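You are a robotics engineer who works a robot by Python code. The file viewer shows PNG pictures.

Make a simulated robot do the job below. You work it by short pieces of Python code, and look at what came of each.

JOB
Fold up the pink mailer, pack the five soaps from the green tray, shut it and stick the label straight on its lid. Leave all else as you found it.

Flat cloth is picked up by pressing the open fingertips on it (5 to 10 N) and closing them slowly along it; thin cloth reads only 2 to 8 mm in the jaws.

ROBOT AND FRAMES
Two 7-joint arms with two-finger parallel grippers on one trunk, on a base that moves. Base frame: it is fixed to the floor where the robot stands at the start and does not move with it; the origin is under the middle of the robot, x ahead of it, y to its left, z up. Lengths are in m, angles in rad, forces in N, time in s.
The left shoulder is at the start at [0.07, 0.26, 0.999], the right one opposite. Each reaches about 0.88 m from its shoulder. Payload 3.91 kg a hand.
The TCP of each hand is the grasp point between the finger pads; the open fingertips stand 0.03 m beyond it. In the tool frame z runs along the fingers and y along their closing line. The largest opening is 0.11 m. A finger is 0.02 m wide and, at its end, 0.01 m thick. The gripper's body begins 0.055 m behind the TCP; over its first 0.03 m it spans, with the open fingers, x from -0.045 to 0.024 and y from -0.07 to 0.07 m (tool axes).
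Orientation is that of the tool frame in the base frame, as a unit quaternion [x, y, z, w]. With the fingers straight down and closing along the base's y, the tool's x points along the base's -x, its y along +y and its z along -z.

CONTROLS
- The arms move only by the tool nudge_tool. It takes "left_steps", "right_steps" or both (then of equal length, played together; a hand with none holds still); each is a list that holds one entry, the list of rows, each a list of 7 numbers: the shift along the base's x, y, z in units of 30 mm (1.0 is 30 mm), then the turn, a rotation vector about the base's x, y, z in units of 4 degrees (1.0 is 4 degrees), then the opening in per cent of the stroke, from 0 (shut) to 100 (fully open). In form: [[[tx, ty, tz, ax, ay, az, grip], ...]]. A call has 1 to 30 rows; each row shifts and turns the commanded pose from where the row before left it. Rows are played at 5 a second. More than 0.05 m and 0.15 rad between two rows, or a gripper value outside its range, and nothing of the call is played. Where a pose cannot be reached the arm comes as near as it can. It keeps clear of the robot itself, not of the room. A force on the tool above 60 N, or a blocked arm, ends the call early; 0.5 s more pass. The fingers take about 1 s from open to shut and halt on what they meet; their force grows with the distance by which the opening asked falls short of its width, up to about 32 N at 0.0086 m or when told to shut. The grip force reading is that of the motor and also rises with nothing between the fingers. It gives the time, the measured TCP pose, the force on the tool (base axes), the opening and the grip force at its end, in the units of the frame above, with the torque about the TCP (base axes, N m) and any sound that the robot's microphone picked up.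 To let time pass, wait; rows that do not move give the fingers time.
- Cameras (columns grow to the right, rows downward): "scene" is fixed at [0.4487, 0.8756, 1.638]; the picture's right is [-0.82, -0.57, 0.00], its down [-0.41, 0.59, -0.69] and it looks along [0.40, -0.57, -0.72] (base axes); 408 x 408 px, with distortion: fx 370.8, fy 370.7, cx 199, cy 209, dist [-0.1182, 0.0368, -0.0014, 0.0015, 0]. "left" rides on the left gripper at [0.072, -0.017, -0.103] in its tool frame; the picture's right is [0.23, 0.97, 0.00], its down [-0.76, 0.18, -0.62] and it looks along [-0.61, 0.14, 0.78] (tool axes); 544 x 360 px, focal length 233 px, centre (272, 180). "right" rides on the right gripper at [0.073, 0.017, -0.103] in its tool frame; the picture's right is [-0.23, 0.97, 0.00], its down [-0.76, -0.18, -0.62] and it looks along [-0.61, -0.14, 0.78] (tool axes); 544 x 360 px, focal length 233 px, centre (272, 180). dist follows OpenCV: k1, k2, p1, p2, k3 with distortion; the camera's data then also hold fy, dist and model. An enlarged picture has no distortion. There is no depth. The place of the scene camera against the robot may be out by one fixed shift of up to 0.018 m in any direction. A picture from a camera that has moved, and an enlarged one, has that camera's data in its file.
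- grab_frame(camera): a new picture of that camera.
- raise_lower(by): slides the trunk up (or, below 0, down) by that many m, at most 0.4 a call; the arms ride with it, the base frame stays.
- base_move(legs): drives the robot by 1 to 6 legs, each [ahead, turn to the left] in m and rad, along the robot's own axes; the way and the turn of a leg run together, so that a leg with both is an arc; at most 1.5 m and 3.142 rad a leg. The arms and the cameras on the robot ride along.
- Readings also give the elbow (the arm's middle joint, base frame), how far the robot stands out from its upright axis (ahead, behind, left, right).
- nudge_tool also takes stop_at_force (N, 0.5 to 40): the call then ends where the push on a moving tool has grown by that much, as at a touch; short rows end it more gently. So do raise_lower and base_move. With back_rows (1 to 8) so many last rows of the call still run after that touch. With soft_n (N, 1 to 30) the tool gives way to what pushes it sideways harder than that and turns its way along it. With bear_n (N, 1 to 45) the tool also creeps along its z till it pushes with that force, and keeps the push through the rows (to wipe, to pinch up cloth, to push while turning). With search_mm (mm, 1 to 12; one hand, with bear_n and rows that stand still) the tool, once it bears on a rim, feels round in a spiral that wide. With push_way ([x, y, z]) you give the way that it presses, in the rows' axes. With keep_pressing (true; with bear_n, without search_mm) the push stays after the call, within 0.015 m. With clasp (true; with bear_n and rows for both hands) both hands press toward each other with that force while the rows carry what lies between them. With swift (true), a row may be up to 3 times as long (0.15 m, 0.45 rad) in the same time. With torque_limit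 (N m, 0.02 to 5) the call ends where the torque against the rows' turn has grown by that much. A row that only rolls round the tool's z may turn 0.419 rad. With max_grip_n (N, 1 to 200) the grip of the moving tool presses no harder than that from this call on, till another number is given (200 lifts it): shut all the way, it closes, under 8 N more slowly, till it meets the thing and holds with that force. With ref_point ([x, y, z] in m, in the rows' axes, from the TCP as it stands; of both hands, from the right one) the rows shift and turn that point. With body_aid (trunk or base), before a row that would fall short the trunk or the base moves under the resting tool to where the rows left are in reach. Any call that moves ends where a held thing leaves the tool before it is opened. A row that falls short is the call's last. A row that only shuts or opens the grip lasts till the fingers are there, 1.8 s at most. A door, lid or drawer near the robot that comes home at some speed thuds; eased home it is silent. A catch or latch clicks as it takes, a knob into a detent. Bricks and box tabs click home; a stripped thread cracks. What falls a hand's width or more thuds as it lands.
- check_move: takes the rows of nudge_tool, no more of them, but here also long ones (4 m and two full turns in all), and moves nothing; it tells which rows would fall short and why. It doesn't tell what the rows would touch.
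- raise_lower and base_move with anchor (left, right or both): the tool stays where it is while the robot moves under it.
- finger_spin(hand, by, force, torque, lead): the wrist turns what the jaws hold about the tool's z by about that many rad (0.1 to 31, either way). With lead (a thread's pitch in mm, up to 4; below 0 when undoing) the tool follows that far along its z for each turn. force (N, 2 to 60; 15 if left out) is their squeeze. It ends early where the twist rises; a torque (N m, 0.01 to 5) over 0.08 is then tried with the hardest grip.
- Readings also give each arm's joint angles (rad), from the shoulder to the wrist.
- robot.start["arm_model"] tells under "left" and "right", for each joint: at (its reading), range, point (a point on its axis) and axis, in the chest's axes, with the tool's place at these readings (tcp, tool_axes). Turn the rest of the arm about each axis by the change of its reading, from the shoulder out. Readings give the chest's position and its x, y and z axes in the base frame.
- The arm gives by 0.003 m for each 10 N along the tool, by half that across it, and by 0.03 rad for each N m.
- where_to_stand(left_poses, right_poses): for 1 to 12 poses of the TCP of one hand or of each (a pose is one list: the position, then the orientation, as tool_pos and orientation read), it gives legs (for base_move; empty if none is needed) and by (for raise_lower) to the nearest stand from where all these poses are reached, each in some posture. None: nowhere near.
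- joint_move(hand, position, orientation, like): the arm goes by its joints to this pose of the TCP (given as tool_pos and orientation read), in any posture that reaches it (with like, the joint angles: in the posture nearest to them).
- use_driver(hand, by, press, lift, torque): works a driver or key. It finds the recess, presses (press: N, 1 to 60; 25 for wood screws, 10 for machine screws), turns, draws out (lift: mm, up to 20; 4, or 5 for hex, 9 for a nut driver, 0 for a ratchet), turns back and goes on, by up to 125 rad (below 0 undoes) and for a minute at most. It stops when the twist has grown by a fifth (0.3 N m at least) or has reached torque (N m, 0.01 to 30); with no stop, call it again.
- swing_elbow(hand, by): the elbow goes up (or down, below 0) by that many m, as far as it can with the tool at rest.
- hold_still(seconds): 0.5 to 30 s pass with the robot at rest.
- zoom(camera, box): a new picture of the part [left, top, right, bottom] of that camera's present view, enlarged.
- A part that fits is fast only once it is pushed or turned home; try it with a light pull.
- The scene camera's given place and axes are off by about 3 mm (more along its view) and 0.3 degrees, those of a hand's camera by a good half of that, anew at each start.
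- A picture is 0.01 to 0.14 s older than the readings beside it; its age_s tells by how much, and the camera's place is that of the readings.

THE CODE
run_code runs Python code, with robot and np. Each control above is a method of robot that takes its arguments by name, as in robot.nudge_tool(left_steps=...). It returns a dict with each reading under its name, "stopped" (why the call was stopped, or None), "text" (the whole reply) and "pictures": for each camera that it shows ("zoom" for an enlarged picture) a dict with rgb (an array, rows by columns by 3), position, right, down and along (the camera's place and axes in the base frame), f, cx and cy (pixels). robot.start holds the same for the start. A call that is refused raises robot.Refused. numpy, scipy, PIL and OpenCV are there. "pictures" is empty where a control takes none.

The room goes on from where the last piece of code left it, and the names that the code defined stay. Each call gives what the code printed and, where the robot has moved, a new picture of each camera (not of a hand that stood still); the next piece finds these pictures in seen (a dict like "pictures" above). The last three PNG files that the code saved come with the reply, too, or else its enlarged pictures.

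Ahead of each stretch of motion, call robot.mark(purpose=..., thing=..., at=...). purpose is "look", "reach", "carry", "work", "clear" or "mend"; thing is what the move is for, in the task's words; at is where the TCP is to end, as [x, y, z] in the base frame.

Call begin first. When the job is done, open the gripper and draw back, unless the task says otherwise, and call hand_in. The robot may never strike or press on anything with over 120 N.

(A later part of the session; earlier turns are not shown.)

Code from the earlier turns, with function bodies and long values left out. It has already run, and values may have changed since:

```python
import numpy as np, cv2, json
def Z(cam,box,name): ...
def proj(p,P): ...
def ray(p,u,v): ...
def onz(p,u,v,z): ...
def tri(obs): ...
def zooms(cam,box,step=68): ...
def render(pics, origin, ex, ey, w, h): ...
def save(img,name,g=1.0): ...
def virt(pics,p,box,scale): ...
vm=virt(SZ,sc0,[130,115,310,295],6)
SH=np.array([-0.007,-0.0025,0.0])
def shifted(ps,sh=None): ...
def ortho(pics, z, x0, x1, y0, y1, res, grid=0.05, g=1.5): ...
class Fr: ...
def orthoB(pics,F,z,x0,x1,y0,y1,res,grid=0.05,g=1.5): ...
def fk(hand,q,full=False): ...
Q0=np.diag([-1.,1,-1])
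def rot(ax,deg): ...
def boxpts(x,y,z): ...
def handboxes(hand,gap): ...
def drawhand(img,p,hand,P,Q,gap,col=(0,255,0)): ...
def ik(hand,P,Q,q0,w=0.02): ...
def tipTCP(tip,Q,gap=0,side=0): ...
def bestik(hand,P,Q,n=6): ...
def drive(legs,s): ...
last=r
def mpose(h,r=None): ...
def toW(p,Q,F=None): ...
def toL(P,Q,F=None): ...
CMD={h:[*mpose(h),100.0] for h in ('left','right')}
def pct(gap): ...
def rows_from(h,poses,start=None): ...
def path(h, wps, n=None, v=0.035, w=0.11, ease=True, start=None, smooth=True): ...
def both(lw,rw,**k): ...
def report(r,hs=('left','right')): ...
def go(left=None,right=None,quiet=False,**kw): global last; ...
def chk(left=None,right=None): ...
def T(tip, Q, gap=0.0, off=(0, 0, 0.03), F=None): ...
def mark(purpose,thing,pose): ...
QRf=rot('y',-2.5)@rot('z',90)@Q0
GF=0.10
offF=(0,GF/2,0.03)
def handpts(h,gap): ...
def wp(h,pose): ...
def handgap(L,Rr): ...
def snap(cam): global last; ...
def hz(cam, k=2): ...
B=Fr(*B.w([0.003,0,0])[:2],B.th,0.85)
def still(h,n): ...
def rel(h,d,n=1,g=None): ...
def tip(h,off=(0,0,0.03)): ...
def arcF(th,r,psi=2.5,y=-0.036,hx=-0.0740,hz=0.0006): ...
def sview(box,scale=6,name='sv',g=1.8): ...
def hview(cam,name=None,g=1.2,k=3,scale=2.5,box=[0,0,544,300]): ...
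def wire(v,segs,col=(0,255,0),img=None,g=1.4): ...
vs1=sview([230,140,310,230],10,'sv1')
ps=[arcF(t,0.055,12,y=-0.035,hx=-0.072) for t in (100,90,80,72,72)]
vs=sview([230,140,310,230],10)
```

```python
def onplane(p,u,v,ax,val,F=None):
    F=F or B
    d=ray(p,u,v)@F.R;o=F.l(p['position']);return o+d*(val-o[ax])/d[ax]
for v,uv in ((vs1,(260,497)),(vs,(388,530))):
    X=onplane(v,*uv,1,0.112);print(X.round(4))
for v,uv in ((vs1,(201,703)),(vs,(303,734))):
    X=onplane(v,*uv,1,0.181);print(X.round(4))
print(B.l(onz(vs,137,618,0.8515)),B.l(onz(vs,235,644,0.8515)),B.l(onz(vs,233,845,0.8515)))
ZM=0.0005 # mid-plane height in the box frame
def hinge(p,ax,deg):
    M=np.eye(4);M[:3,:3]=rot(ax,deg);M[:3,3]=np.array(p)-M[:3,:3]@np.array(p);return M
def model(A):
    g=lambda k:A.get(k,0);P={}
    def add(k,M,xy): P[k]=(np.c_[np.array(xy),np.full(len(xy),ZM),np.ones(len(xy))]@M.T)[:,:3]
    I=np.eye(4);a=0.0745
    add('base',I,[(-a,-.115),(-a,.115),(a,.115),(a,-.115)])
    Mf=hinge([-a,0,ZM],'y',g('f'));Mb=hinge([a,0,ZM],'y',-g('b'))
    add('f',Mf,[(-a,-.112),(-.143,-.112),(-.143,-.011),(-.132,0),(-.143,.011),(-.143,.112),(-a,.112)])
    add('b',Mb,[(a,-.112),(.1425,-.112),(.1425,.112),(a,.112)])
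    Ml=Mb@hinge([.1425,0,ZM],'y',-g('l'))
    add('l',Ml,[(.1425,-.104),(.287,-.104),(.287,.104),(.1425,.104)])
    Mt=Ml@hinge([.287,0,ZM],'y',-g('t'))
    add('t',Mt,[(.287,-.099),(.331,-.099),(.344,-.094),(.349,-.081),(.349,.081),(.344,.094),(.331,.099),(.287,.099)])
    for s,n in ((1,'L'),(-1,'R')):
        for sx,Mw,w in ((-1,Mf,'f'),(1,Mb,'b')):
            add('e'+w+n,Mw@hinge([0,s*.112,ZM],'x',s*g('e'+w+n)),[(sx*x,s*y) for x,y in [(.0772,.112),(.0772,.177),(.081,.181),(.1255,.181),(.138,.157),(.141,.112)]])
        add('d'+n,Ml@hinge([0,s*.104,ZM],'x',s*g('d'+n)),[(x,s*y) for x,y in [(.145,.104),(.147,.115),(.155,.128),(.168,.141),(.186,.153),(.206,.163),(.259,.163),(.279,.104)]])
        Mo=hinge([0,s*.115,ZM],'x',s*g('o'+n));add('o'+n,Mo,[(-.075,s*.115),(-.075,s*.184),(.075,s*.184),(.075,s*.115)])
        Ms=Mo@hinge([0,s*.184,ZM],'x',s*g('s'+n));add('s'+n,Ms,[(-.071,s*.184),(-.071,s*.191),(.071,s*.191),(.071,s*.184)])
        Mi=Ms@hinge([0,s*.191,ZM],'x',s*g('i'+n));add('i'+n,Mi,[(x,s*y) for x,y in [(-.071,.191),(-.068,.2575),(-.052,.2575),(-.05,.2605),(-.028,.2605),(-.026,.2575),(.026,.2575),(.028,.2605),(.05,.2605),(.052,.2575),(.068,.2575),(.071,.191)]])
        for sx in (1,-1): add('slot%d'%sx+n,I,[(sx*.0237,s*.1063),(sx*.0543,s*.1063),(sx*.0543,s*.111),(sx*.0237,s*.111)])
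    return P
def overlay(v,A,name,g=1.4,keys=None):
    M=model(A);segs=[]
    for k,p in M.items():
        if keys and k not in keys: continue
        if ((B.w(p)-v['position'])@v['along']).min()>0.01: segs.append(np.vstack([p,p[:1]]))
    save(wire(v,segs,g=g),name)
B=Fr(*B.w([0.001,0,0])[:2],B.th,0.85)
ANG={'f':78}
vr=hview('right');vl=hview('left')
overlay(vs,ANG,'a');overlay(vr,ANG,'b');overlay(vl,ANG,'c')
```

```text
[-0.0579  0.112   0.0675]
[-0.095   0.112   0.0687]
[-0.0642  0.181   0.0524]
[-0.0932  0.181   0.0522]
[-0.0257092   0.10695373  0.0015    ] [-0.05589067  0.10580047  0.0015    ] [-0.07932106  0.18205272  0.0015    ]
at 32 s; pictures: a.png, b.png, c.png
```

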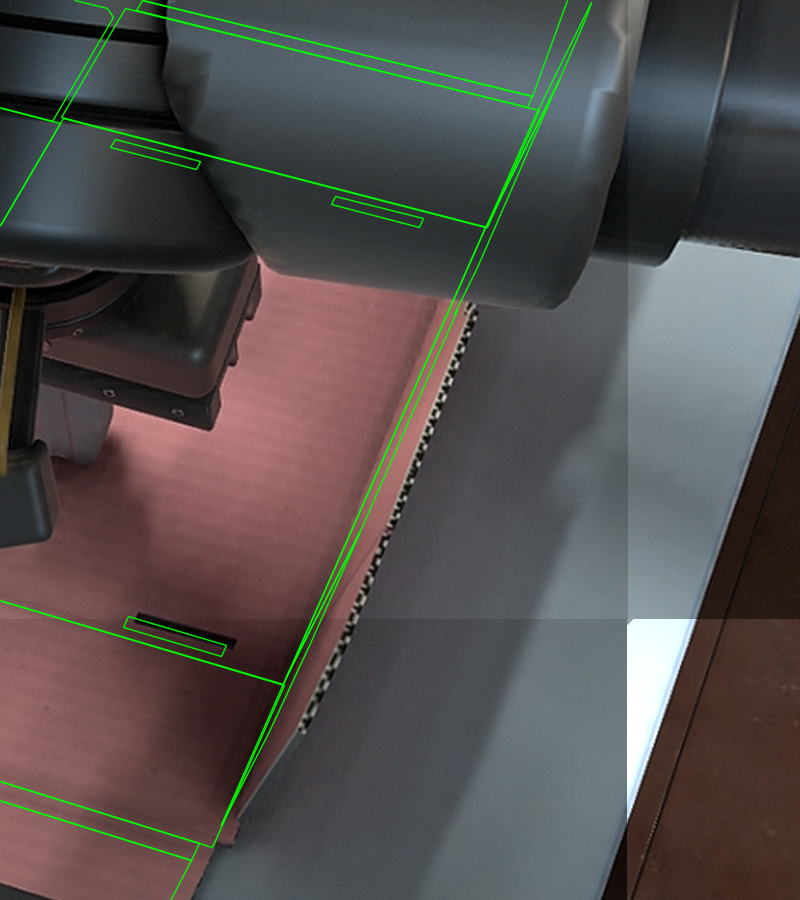

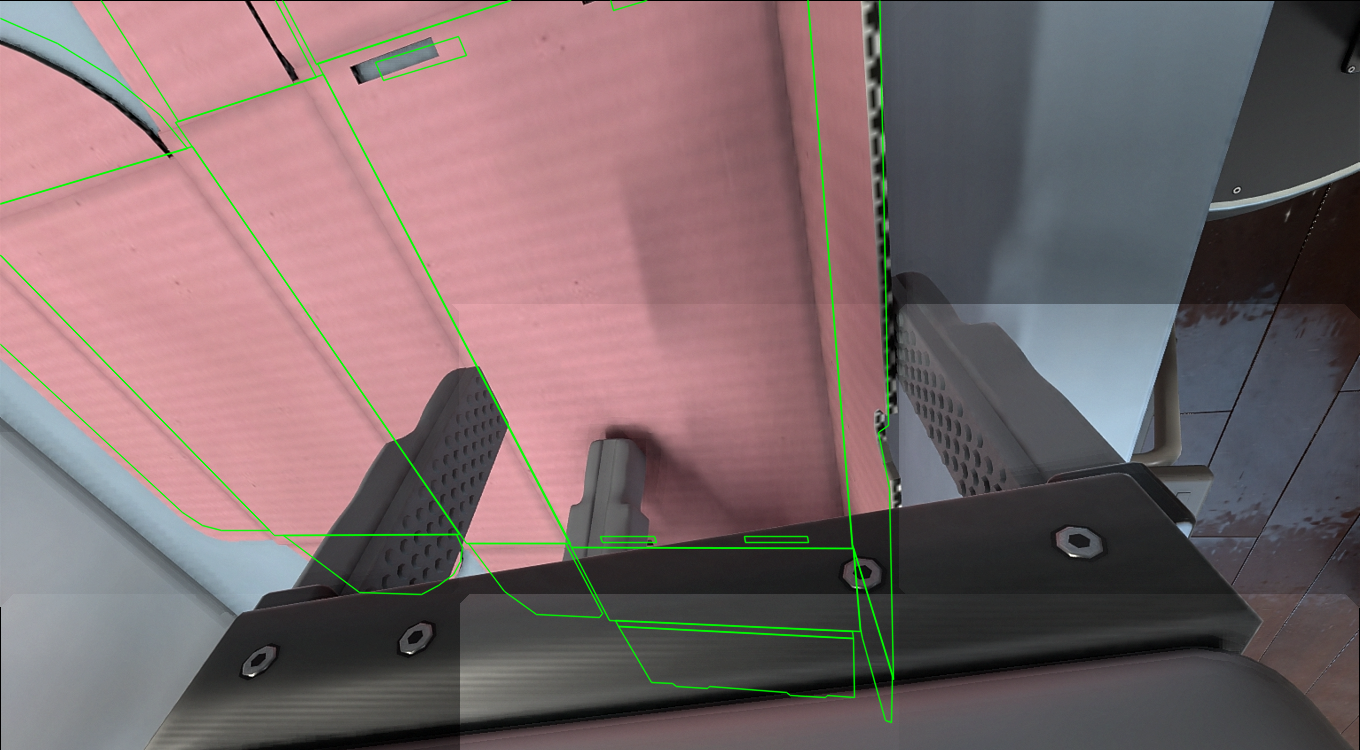

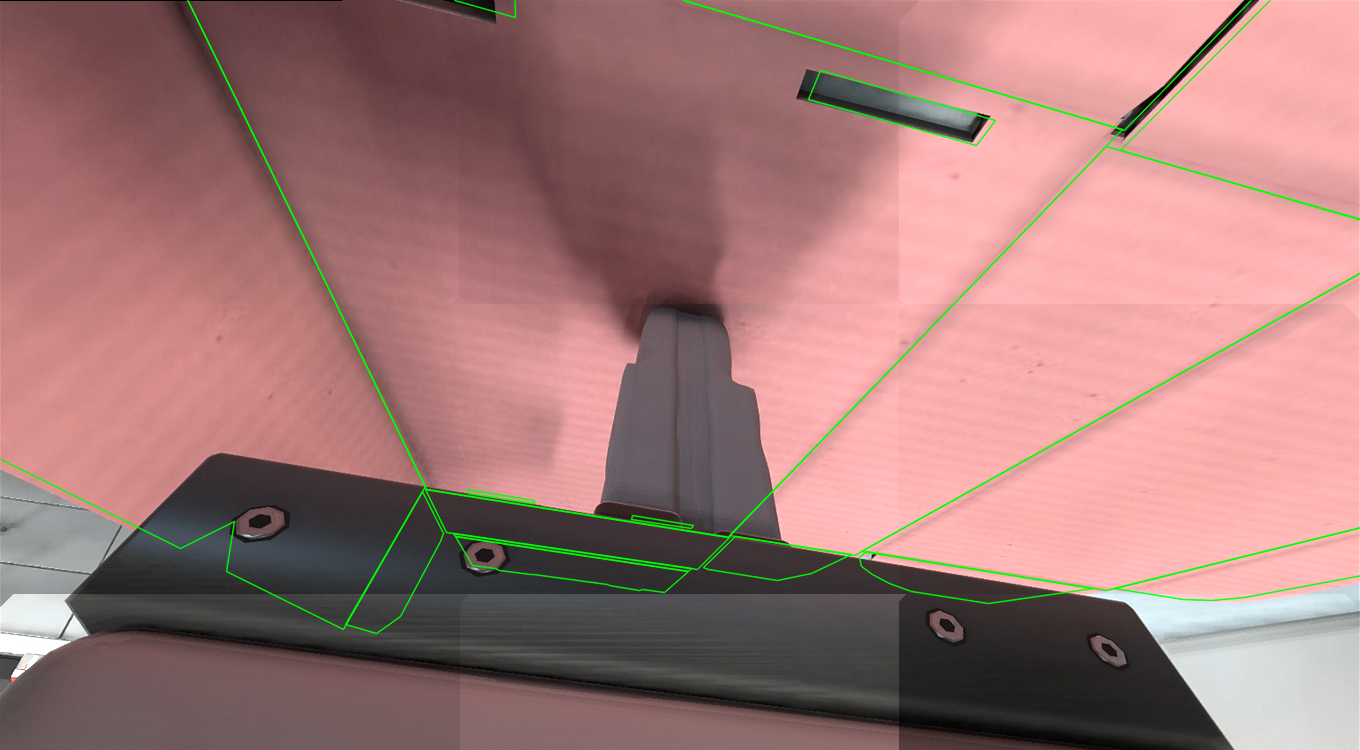

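```python
ps=[arcF(t,r_,p,y=-0.035,hx=-0.0705) for t,r_,p in ((82,0.055,12),(96,0.055,10),(108,0.055,8),(118,0.055,6),(126,0.055,4),(131,0.055,3),(131,0.055,3),(131,0.055,3))]
print([round(handgap(CMD['left'],b),3) for b in ps])
mark('work','front wall of the pink mailer',ps[-1])
r=go(None,ps);print(tip('right',offF))
vs1=sview([230,140,310,230],10,'sv1')
ps=[arcF(t,r_,p,y=-0.035,hx=-0.0705) for t,r_,p in ((122,0.056,4),(108,0.057,5),(92,0.059,6),(80,0.062,6),(76,0.063,6))]
r=go(None,ps);print(tip('right',offF))
vs=sview([230,140,310,230],10);vr=hview('right')
```

```text
[np.float64(0.05), np.float64(0.048), np.float64(0.045), np.float64(0.043), np.float64(0.04), np.float64(0.039), np.float64(0.039), np.float64(0.039)]
R tcp [ 0.0148 -0.0343  0.0747] err mm [0.9 0.7 0. ] rot err [0.4 0.1 0. ] F [-2.6  0.4  2.5] T [0.04 0.21 0.01] gap 0.1013 1.0 q [ 1.83 -0.02 -2.13  1.66 -0.99  0.16  1.66]
   None ['t: 33.6', "right joints allow a turn about the tool's z of: [1.396, -4.887]"]
[-0.03357301 -0.03410513  0.04221248]
R tcp [-0.0376 -0.0352  0.0953] err mm [ 1.5 -0.2 -1.5] rot err [-0.1 -0.   0.1] F [-0.8  1.2  0.1] T [-0.02  0.02  0.  ] gap 0.101 0.2 q [ 1.89 -0.02 -2.08  1.91 -1.02  0.04  1.87]
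   None ['t: 35.3', "right joints allow a turn about the tool's z of: [1.222, -5.061]"]
[-0.08420067 -0.03539567  0.06022479]
at 35 s; pictures: scene, right, sv1.png, sv.png, right.png
```

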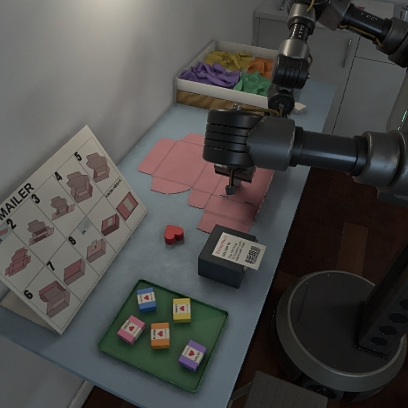

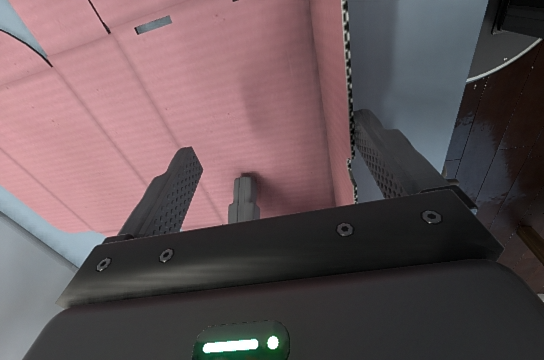

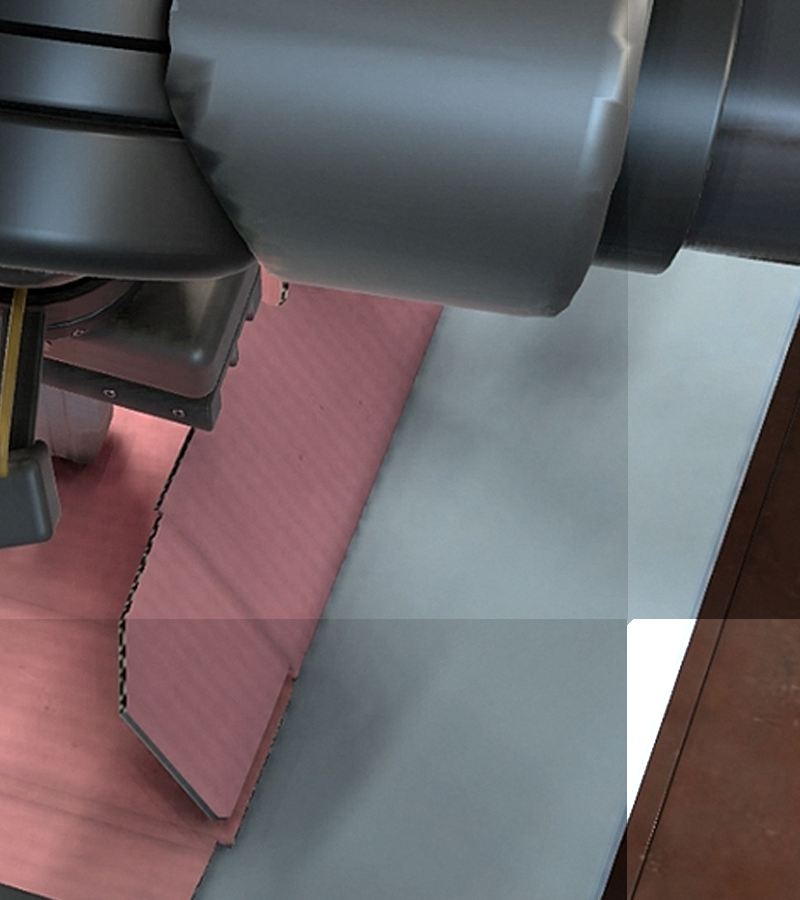

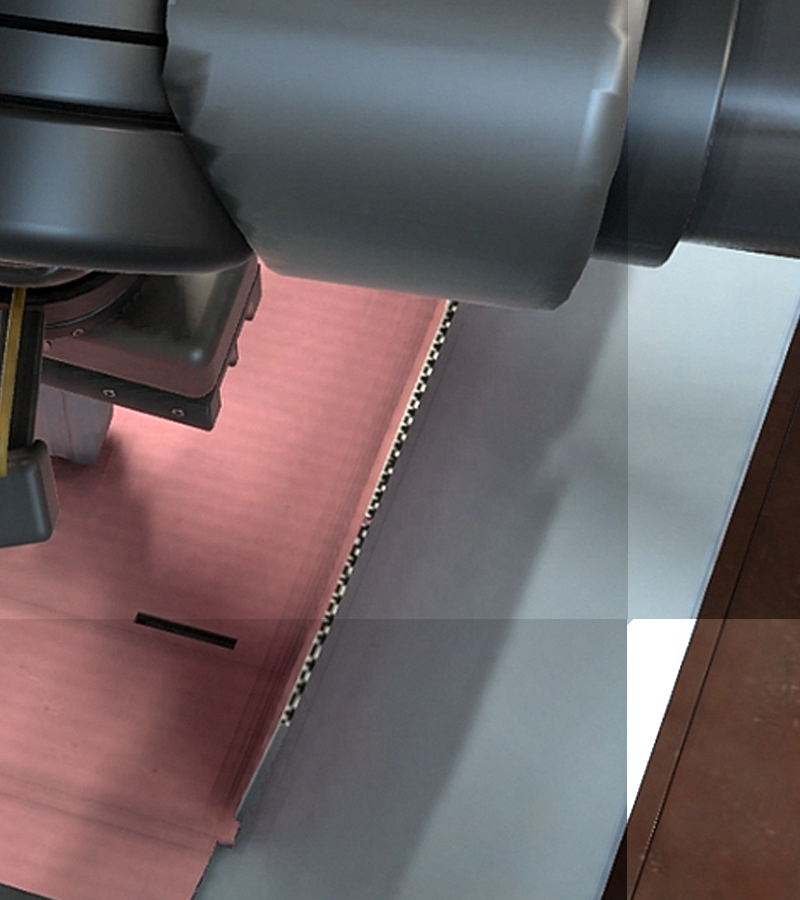

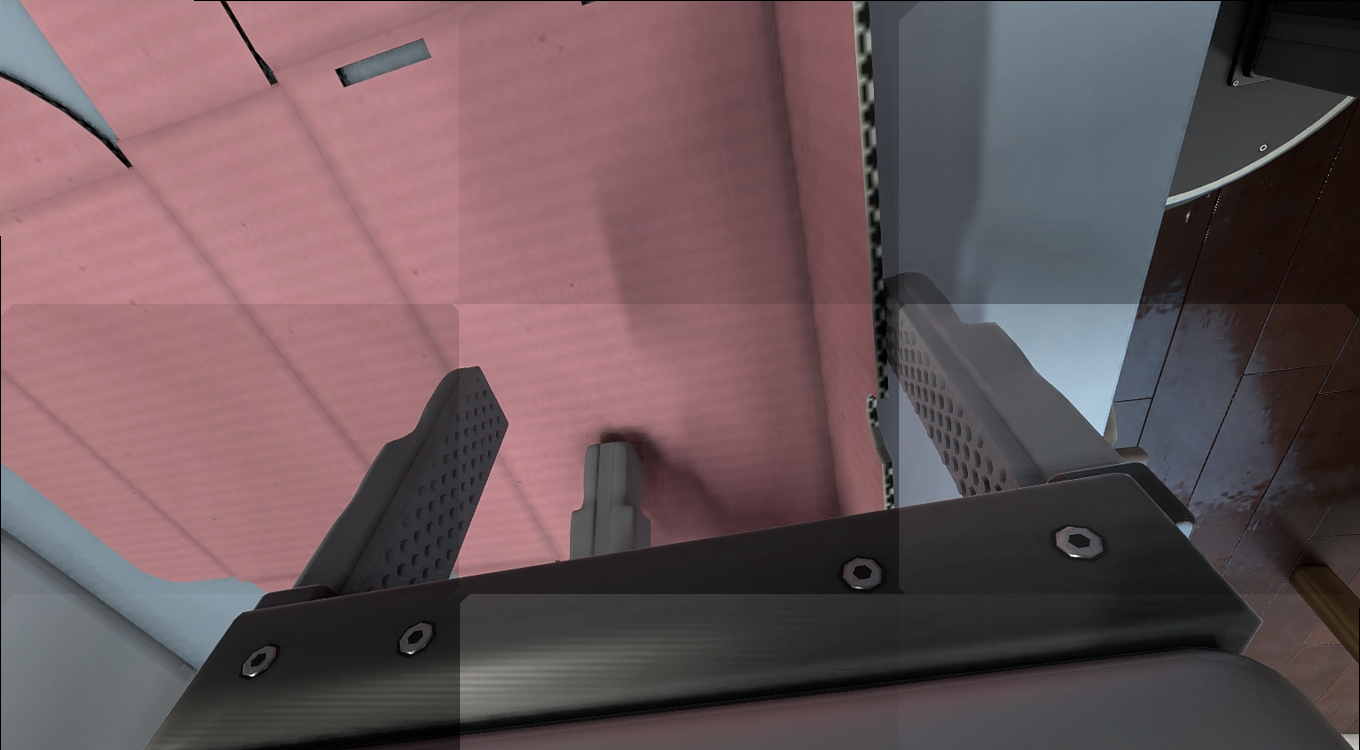

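```python
ps=[arcF(t,r_,p,y=-0.035,hx=-0.0705) for t,r_,p in ((70,0.063,6),(62,0.064,6),(56,0.065,6))]
mark('clear','front wall of the pink mailer',ps[-1])
r=go(None,ps);print(tip('right',offF))
vs2=sview([230,140,310,230],10);vr=hview('right')
for v,uv in ((vs1,(159,513)),(vs,(367,522))):
    X=onplane(v,*uv,1,0.112);print(X.round(4),np.degrees(np.arctan2(X[2],-(X[0]+0.0785))))
```

```text
R tcp [-0.0576 -0.0355  0.0895] err mm [ 2.7 -0.5 -0. ] rot err [-0.1 -0.2 -0.1] F [-0.4  0.5  0. ] T [ 0.01 -0.01  0.01] gap 0.1009 0.0 q [ 1.87 -0.03 -2.07  1.97 -1.03 -0.    1.94]
   None ['t: 36.2', "right joints allow a turn about the tool's z of: [1.047, -5.061]"]
[-0.10406828 -0.03553596  0.0542932 ]
[-0.0306  0.112   0.0506] 133.43648654191594
[-0.0899  0.112   0.0695] 80.7091460297949
at 36 s; pictures: scene, right, sv.png, right.png
```

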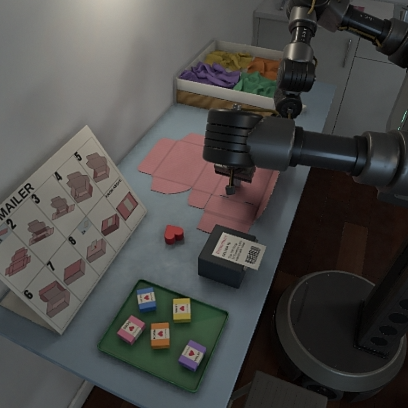

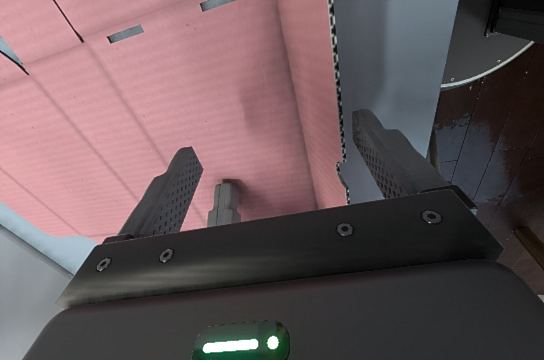

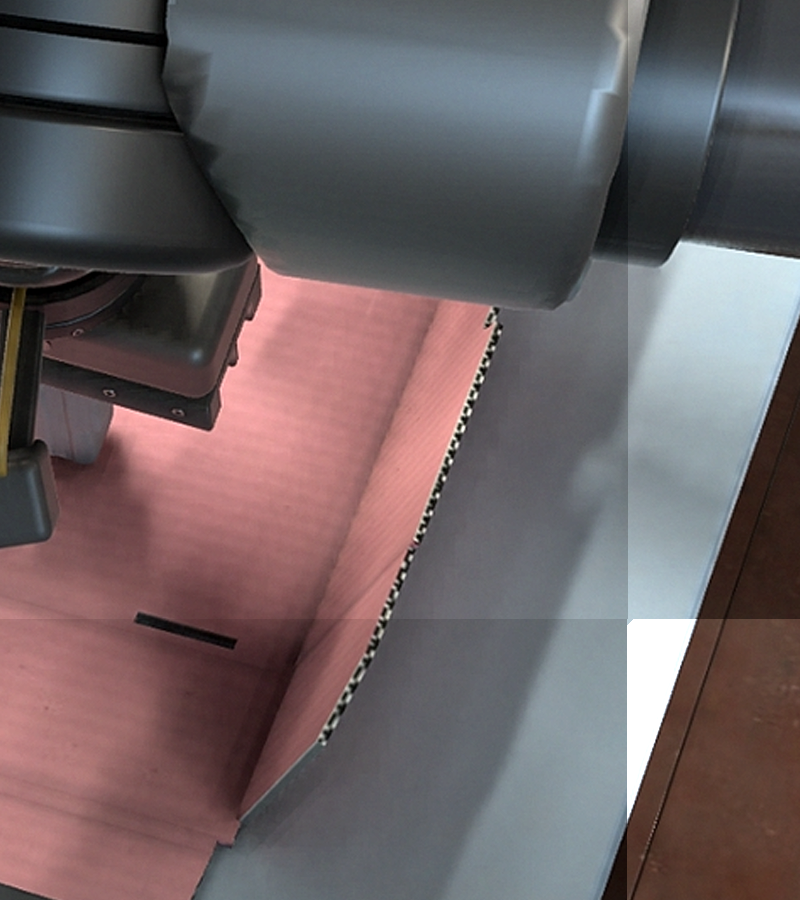

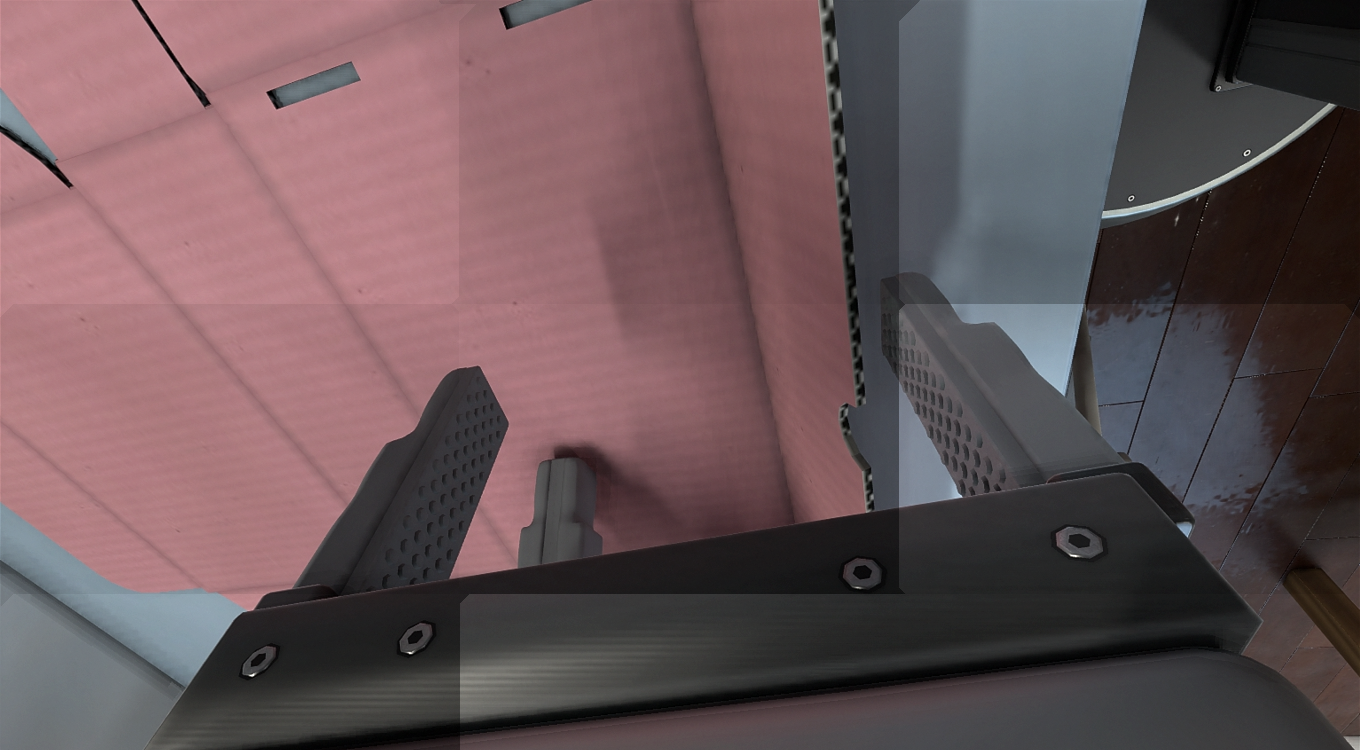

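```python
def fang(v,uv):
    X=onplane(v,*uv,1,0.112);return X.round(4),np.degrees(np.arctan2(X[2],-(X[0]+0.0785)))
print(fang(vs2,(413,546)))
ps=[arcF(t,r_,p,y=-0.035,hx=-0.0705) for t,r_,p in ((64,0.061,6),(78,0.058,6),(94,0.056,6),(110,0.055,6),(125,0.055,5),(138,0.055,5),(148,0.055,5))]
print([round(handgap(CMD['left'],b),3) for b in ps])
mark('work','front wall of the pink mailer',arcF(166,0.055,5,y=-0.035,hx=-0.0705))
r=go(None,ps);print(tip('right',offF))
ps=[arcF(t,0.055,5,y=-0.035,hx=-0.0705,hz=0.003) for t in (151,156,161,165,168,170)]
r=go(None,ps,stop_at_force=7);print(tip('right',offF))
for s in (0.6,2.0):
    last=robot.hold_still(seconds=s);report(last,['right'])
vs1=sview([230,140,310,230],10,'sv1')
```

```text
(array([-0.1037,  0.112 ,  0.0654]), np.float64(68.92771778408218))
[np.float64(0.048), np.float64(0.048), np.float64(0.047), np.float64(0.044), np.float64(0.041), np.float64(0.037), np.float64(0.034)]
R tcp [ 0.0213 -0.0339  0.0677] err mm [-2.1  1.1  3.7] rot err [0.3 1.5 0.2] F [-9.  -0.1 10.7] T [0.03 0.81 0.06] gap 0.1025 4.5 q [ 1.81 -0.02 -2.14  1.62 -0.98  0.15  1.63]
   None ['t: 38.1', "right joints allow a turn about the tool's z of: [1.396, -4.712]"]
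[-0.02684003 -0.03390663  0.03474381]
R tcp [ 0.0232 -0.0343  0.0665] err mm [-7.6  0.7 19.7] rot err [0.3 2.3 0.4] F [-6.7 -0.7  4.6] T [0.02 0.45 0.04] gap 0.1011 3.1 q [ 1.8  -0.03 -2.14  1.6  -0.99  0.17  1.61]
   stopped in row 4 (right hand): the force on the tool changed by as much as was asked; the commanded pose now lies on the row's line, as far along as the tool got ['t: 39.5', "right joints allow a turn about the tool's z of: [1.571, -4.712]", "stopped in row 4 (right hand): the force on the tool changed by as much as was asked; the commanded pose now lies on the row's line, as far along as the tool got"]
[-0.02529911 -0.03445565  0.0341623 ]
R tcp [ 0.0232 -0.0343  0.0665] err mm [0. 0. 0.] rot err [0.3 2.3 0.4] F [-6.4  0.4  4.6] T [0.01 0.46 0.01] gap 0.1008 2.9 q [ 1.8  -0.03 -2.14  1.6  -0.99  0.17  1.61]
   None ['t: 40.1']
R tcp [ 0.0232 -0.0343  0.0665] err mm [0. 0. 0.] rot err [0.3 2.3 0.4] F [-6.9 -0.2  4.7] T [0.01 0.44 0.02] gap 0.1008 3.2 q [ 1.8  -0.03 -2.14  1.6  -0.99  0.17  1.61]
   None ['t: 42.1']
at 42 s; pictures: scene, right, sv1.png
```

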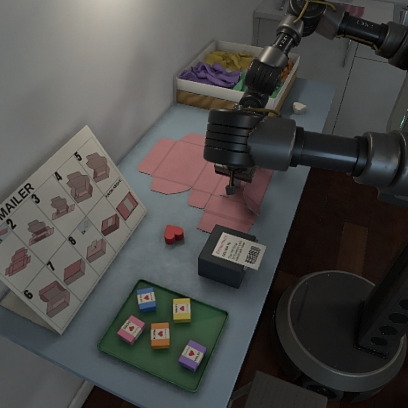

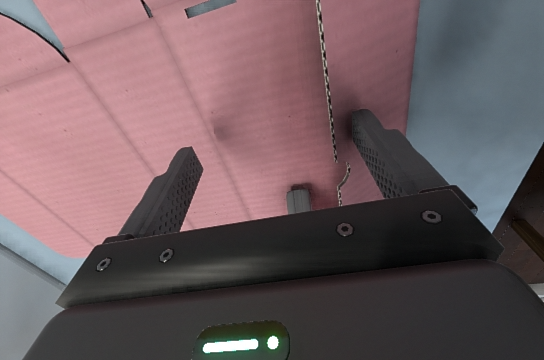

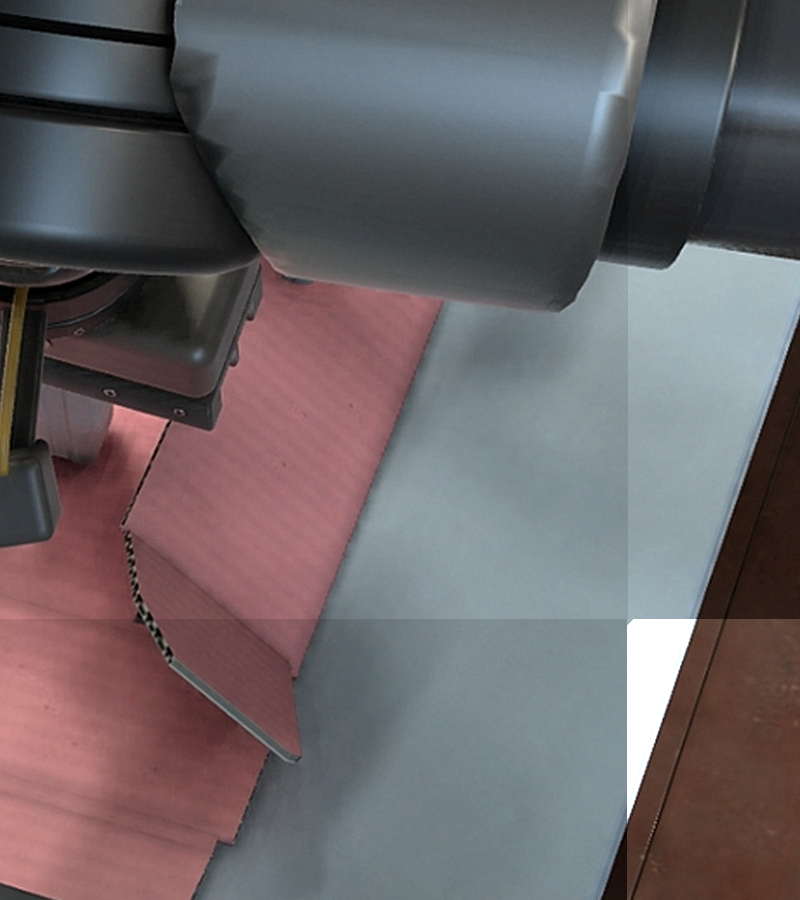

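```python
print(fang(vs1,(124,527)))
CMD['right'][1]=arcF(0,0.05,5)[1]
ps=[arcF(t,r_,p,y=-0.035,hx=-0.0705) for t,r_,p in ((136,0.056,5),(124,0.057,5),(108,0.058,5),(92,0.060,6),(78,0.062,6),(67,0.064,6),(62,0.065,6))]
mark('clear','front wall of the pink mailer',ps[-1])
r=go(None,ps);print(tip('right',offF))
vs2=sview([200,120,310,240],9);vr=hview('right');vl=hview('left')
```

```text
(array([-0.0208,  0.112 ,  0.0413]), np.float64(144.389536537312))
R tcp [-0.0525 -0.0354  0.0902] err mm [ 2.  -0.4 -2.9] rot err [0.4 1.5 0.3] F [ 0.8 -0.1 -0.6] T [ 0.    0.01 -0.01] gap 0.1007 0.0 q [ 1.87 -0.01 -2.05  1.94 -1.04  0.04  1.89]
   None ['t: 43.8', "right joints allow a turn about the tool's z of: [1.047, -5.061]"]
[-0.09994452 -0.03542122  0.05634743]
at 44 s; pictures: scene, right, sv.png, right.png, left.png
```

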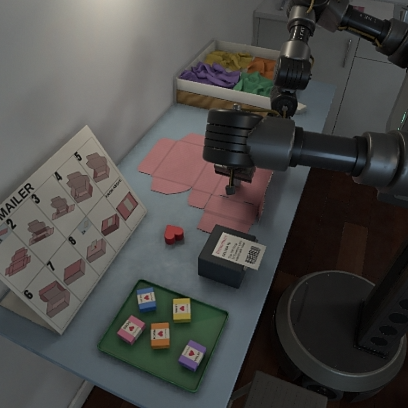

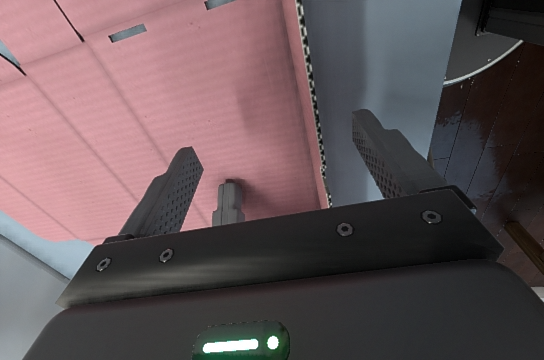

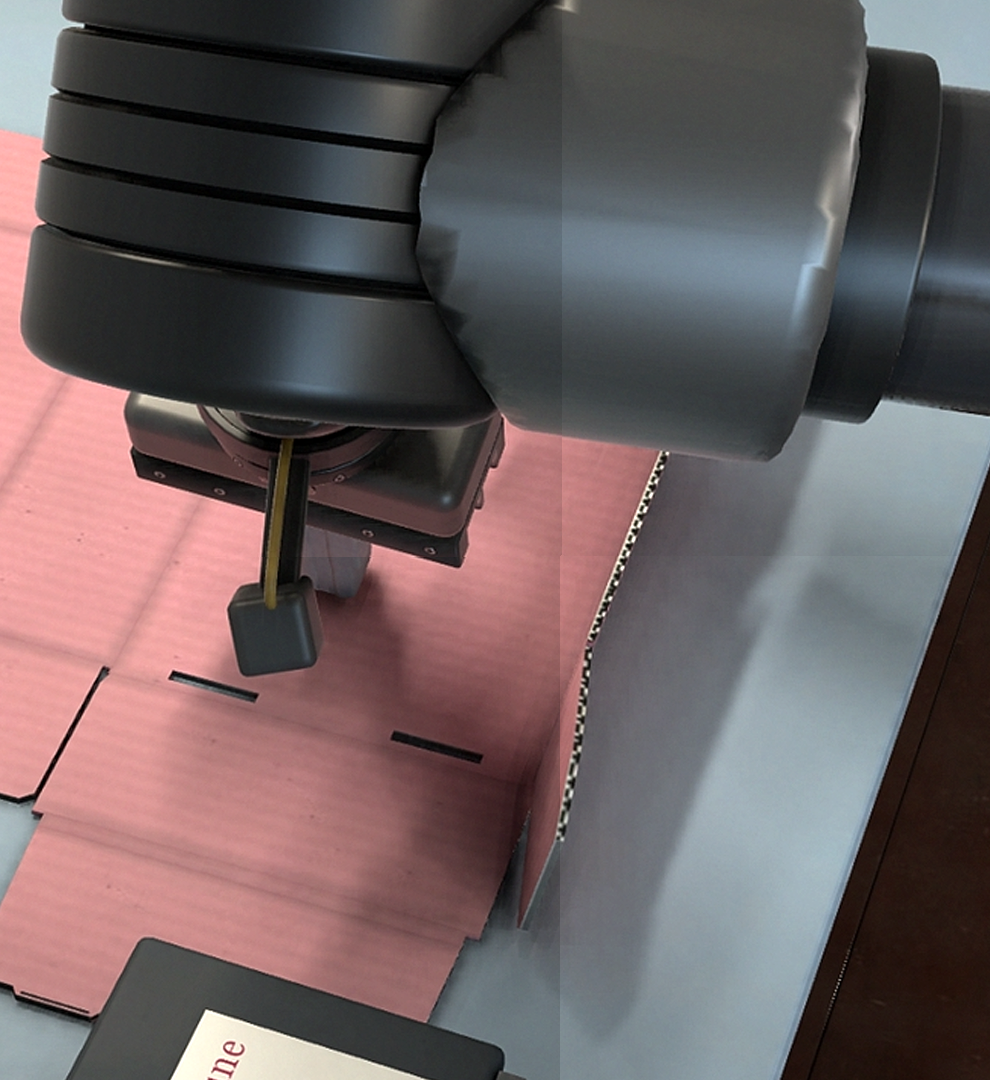

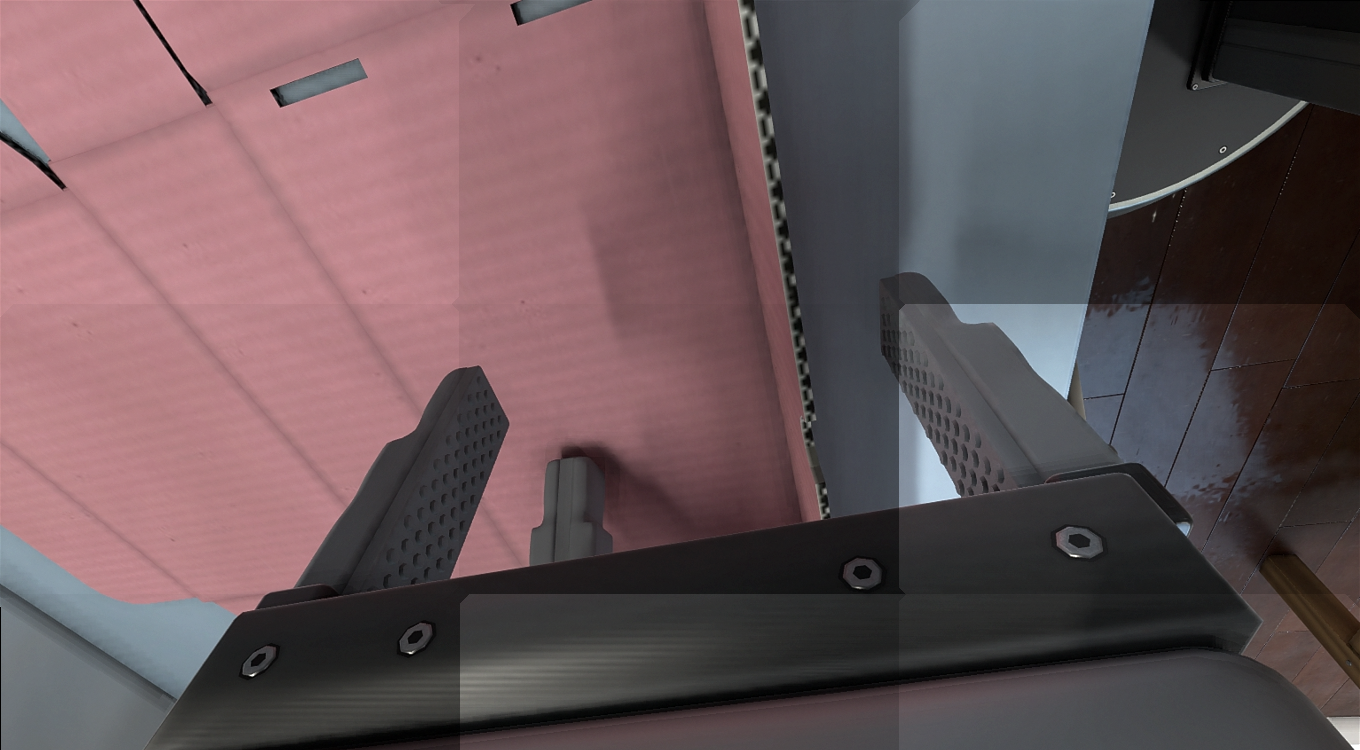

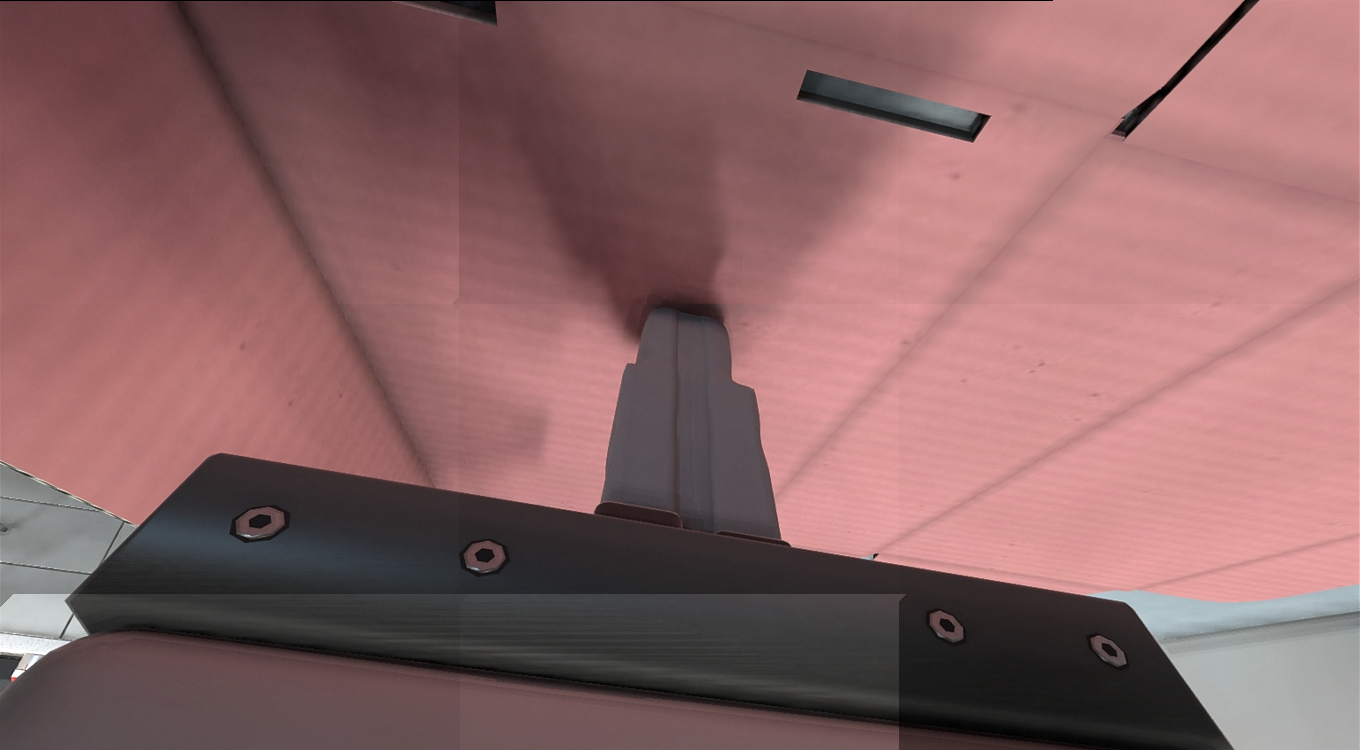

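```python
print(fang(vs2,(591,645)))
CMD['right'][0],CMD['right'][1]=mpose('right')
SH0=SH.copy()
def mpt(A,k,i): return model(A)[k][i]
# scene shift and box pose from slot centres (top face)
zt=0.0018
obs=[(vs2,(214,686),(0.039,0.1087,zt)),(vs2,(437,747),(-0.039,0.1087,zt)),(vs2,(35,812),(0.075,0.184,zt)),(vs2,(480,939),(-0.075,0.184,zt)),
     (vl,(894,104),(0.039,0.1087,zt)),(vr,(318,83),(0.039,-0.1087,zt)),(vr,(513,14),(-0.0237,-0.1087,zt))]
for v,uv,p in obs: print(B.l(onz(v,*uv,0.85+zt)).round(4),p)
print(tri([(vs2,214,686),(vl,894,104)]))
```

```text
(array([-0.0868,  0.112 ,  0.0704]), np.float64(83.30833900285178))
[0.0363 0.1085 0.0018] (0.039, 0.1087, 0.0018)
[-0.0417  0.1063  0.0018] (-0.039, 0.1087, 0.0018)
[0.069  0.1862 0.0018] (0.075, 0.184, 0.0018)
[-0.0803  0.1817  0.0018] (-0.075, 0.184, 0.0018)
[0.037  0.1097 0.0018] (0.039, 0.1087, 0.0018)
[ 0.0473 -0.1104  0.0018] (0.039, -0.1087, 0.0018)
[-0.0157 -0.1127  0.0018] (-0.0237, -0.1087, 0.0018)
(array([0.83931872, 0.17389352, 0.85516424]), [array([-0.4, -0.1]), array([-1. , -0.8])])
at 44 s; pictures: none, as the robot has not moved
```

```python
B=Fr(*B.w([0.0028,-0.0008,0])[:2],B.th+np.radians(1.7),0.85)
P,Q=mpose('right');g=last['right_finger_gap']
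for sx in (1,-1):
    for sy in (1,-1): print(sx,sy,proj(vr,P+Q@np.array([sx*0.01,sy*g/2,0.03])).round(1))
P,Q=mpose('left');print('L',proj(vl,P+Q@np.array([0.01,0,0.03])).round(1),proj(vl,P+Q@np.array([0.01,0,-0.04])).round(1))
ANG={'f':83,'efL':-15,'efR':-15}
overlay(vs2,ANG,'a');overlay(vr,ANG,'b')
v=hview('right','c',k=5,scale=6,box=[160,90,400,190])
```

```text
1 1 [[885.1 277.7]]
1 -1 [[490.8 362.4]]
-1 1 [[886.2 350.8]]
-1 -1 [[520.8 422.9]]
L [[695.4 315.7]] [[704.7 517.3]]
at 44 s; pictures: a.png, b.png, c.png
```

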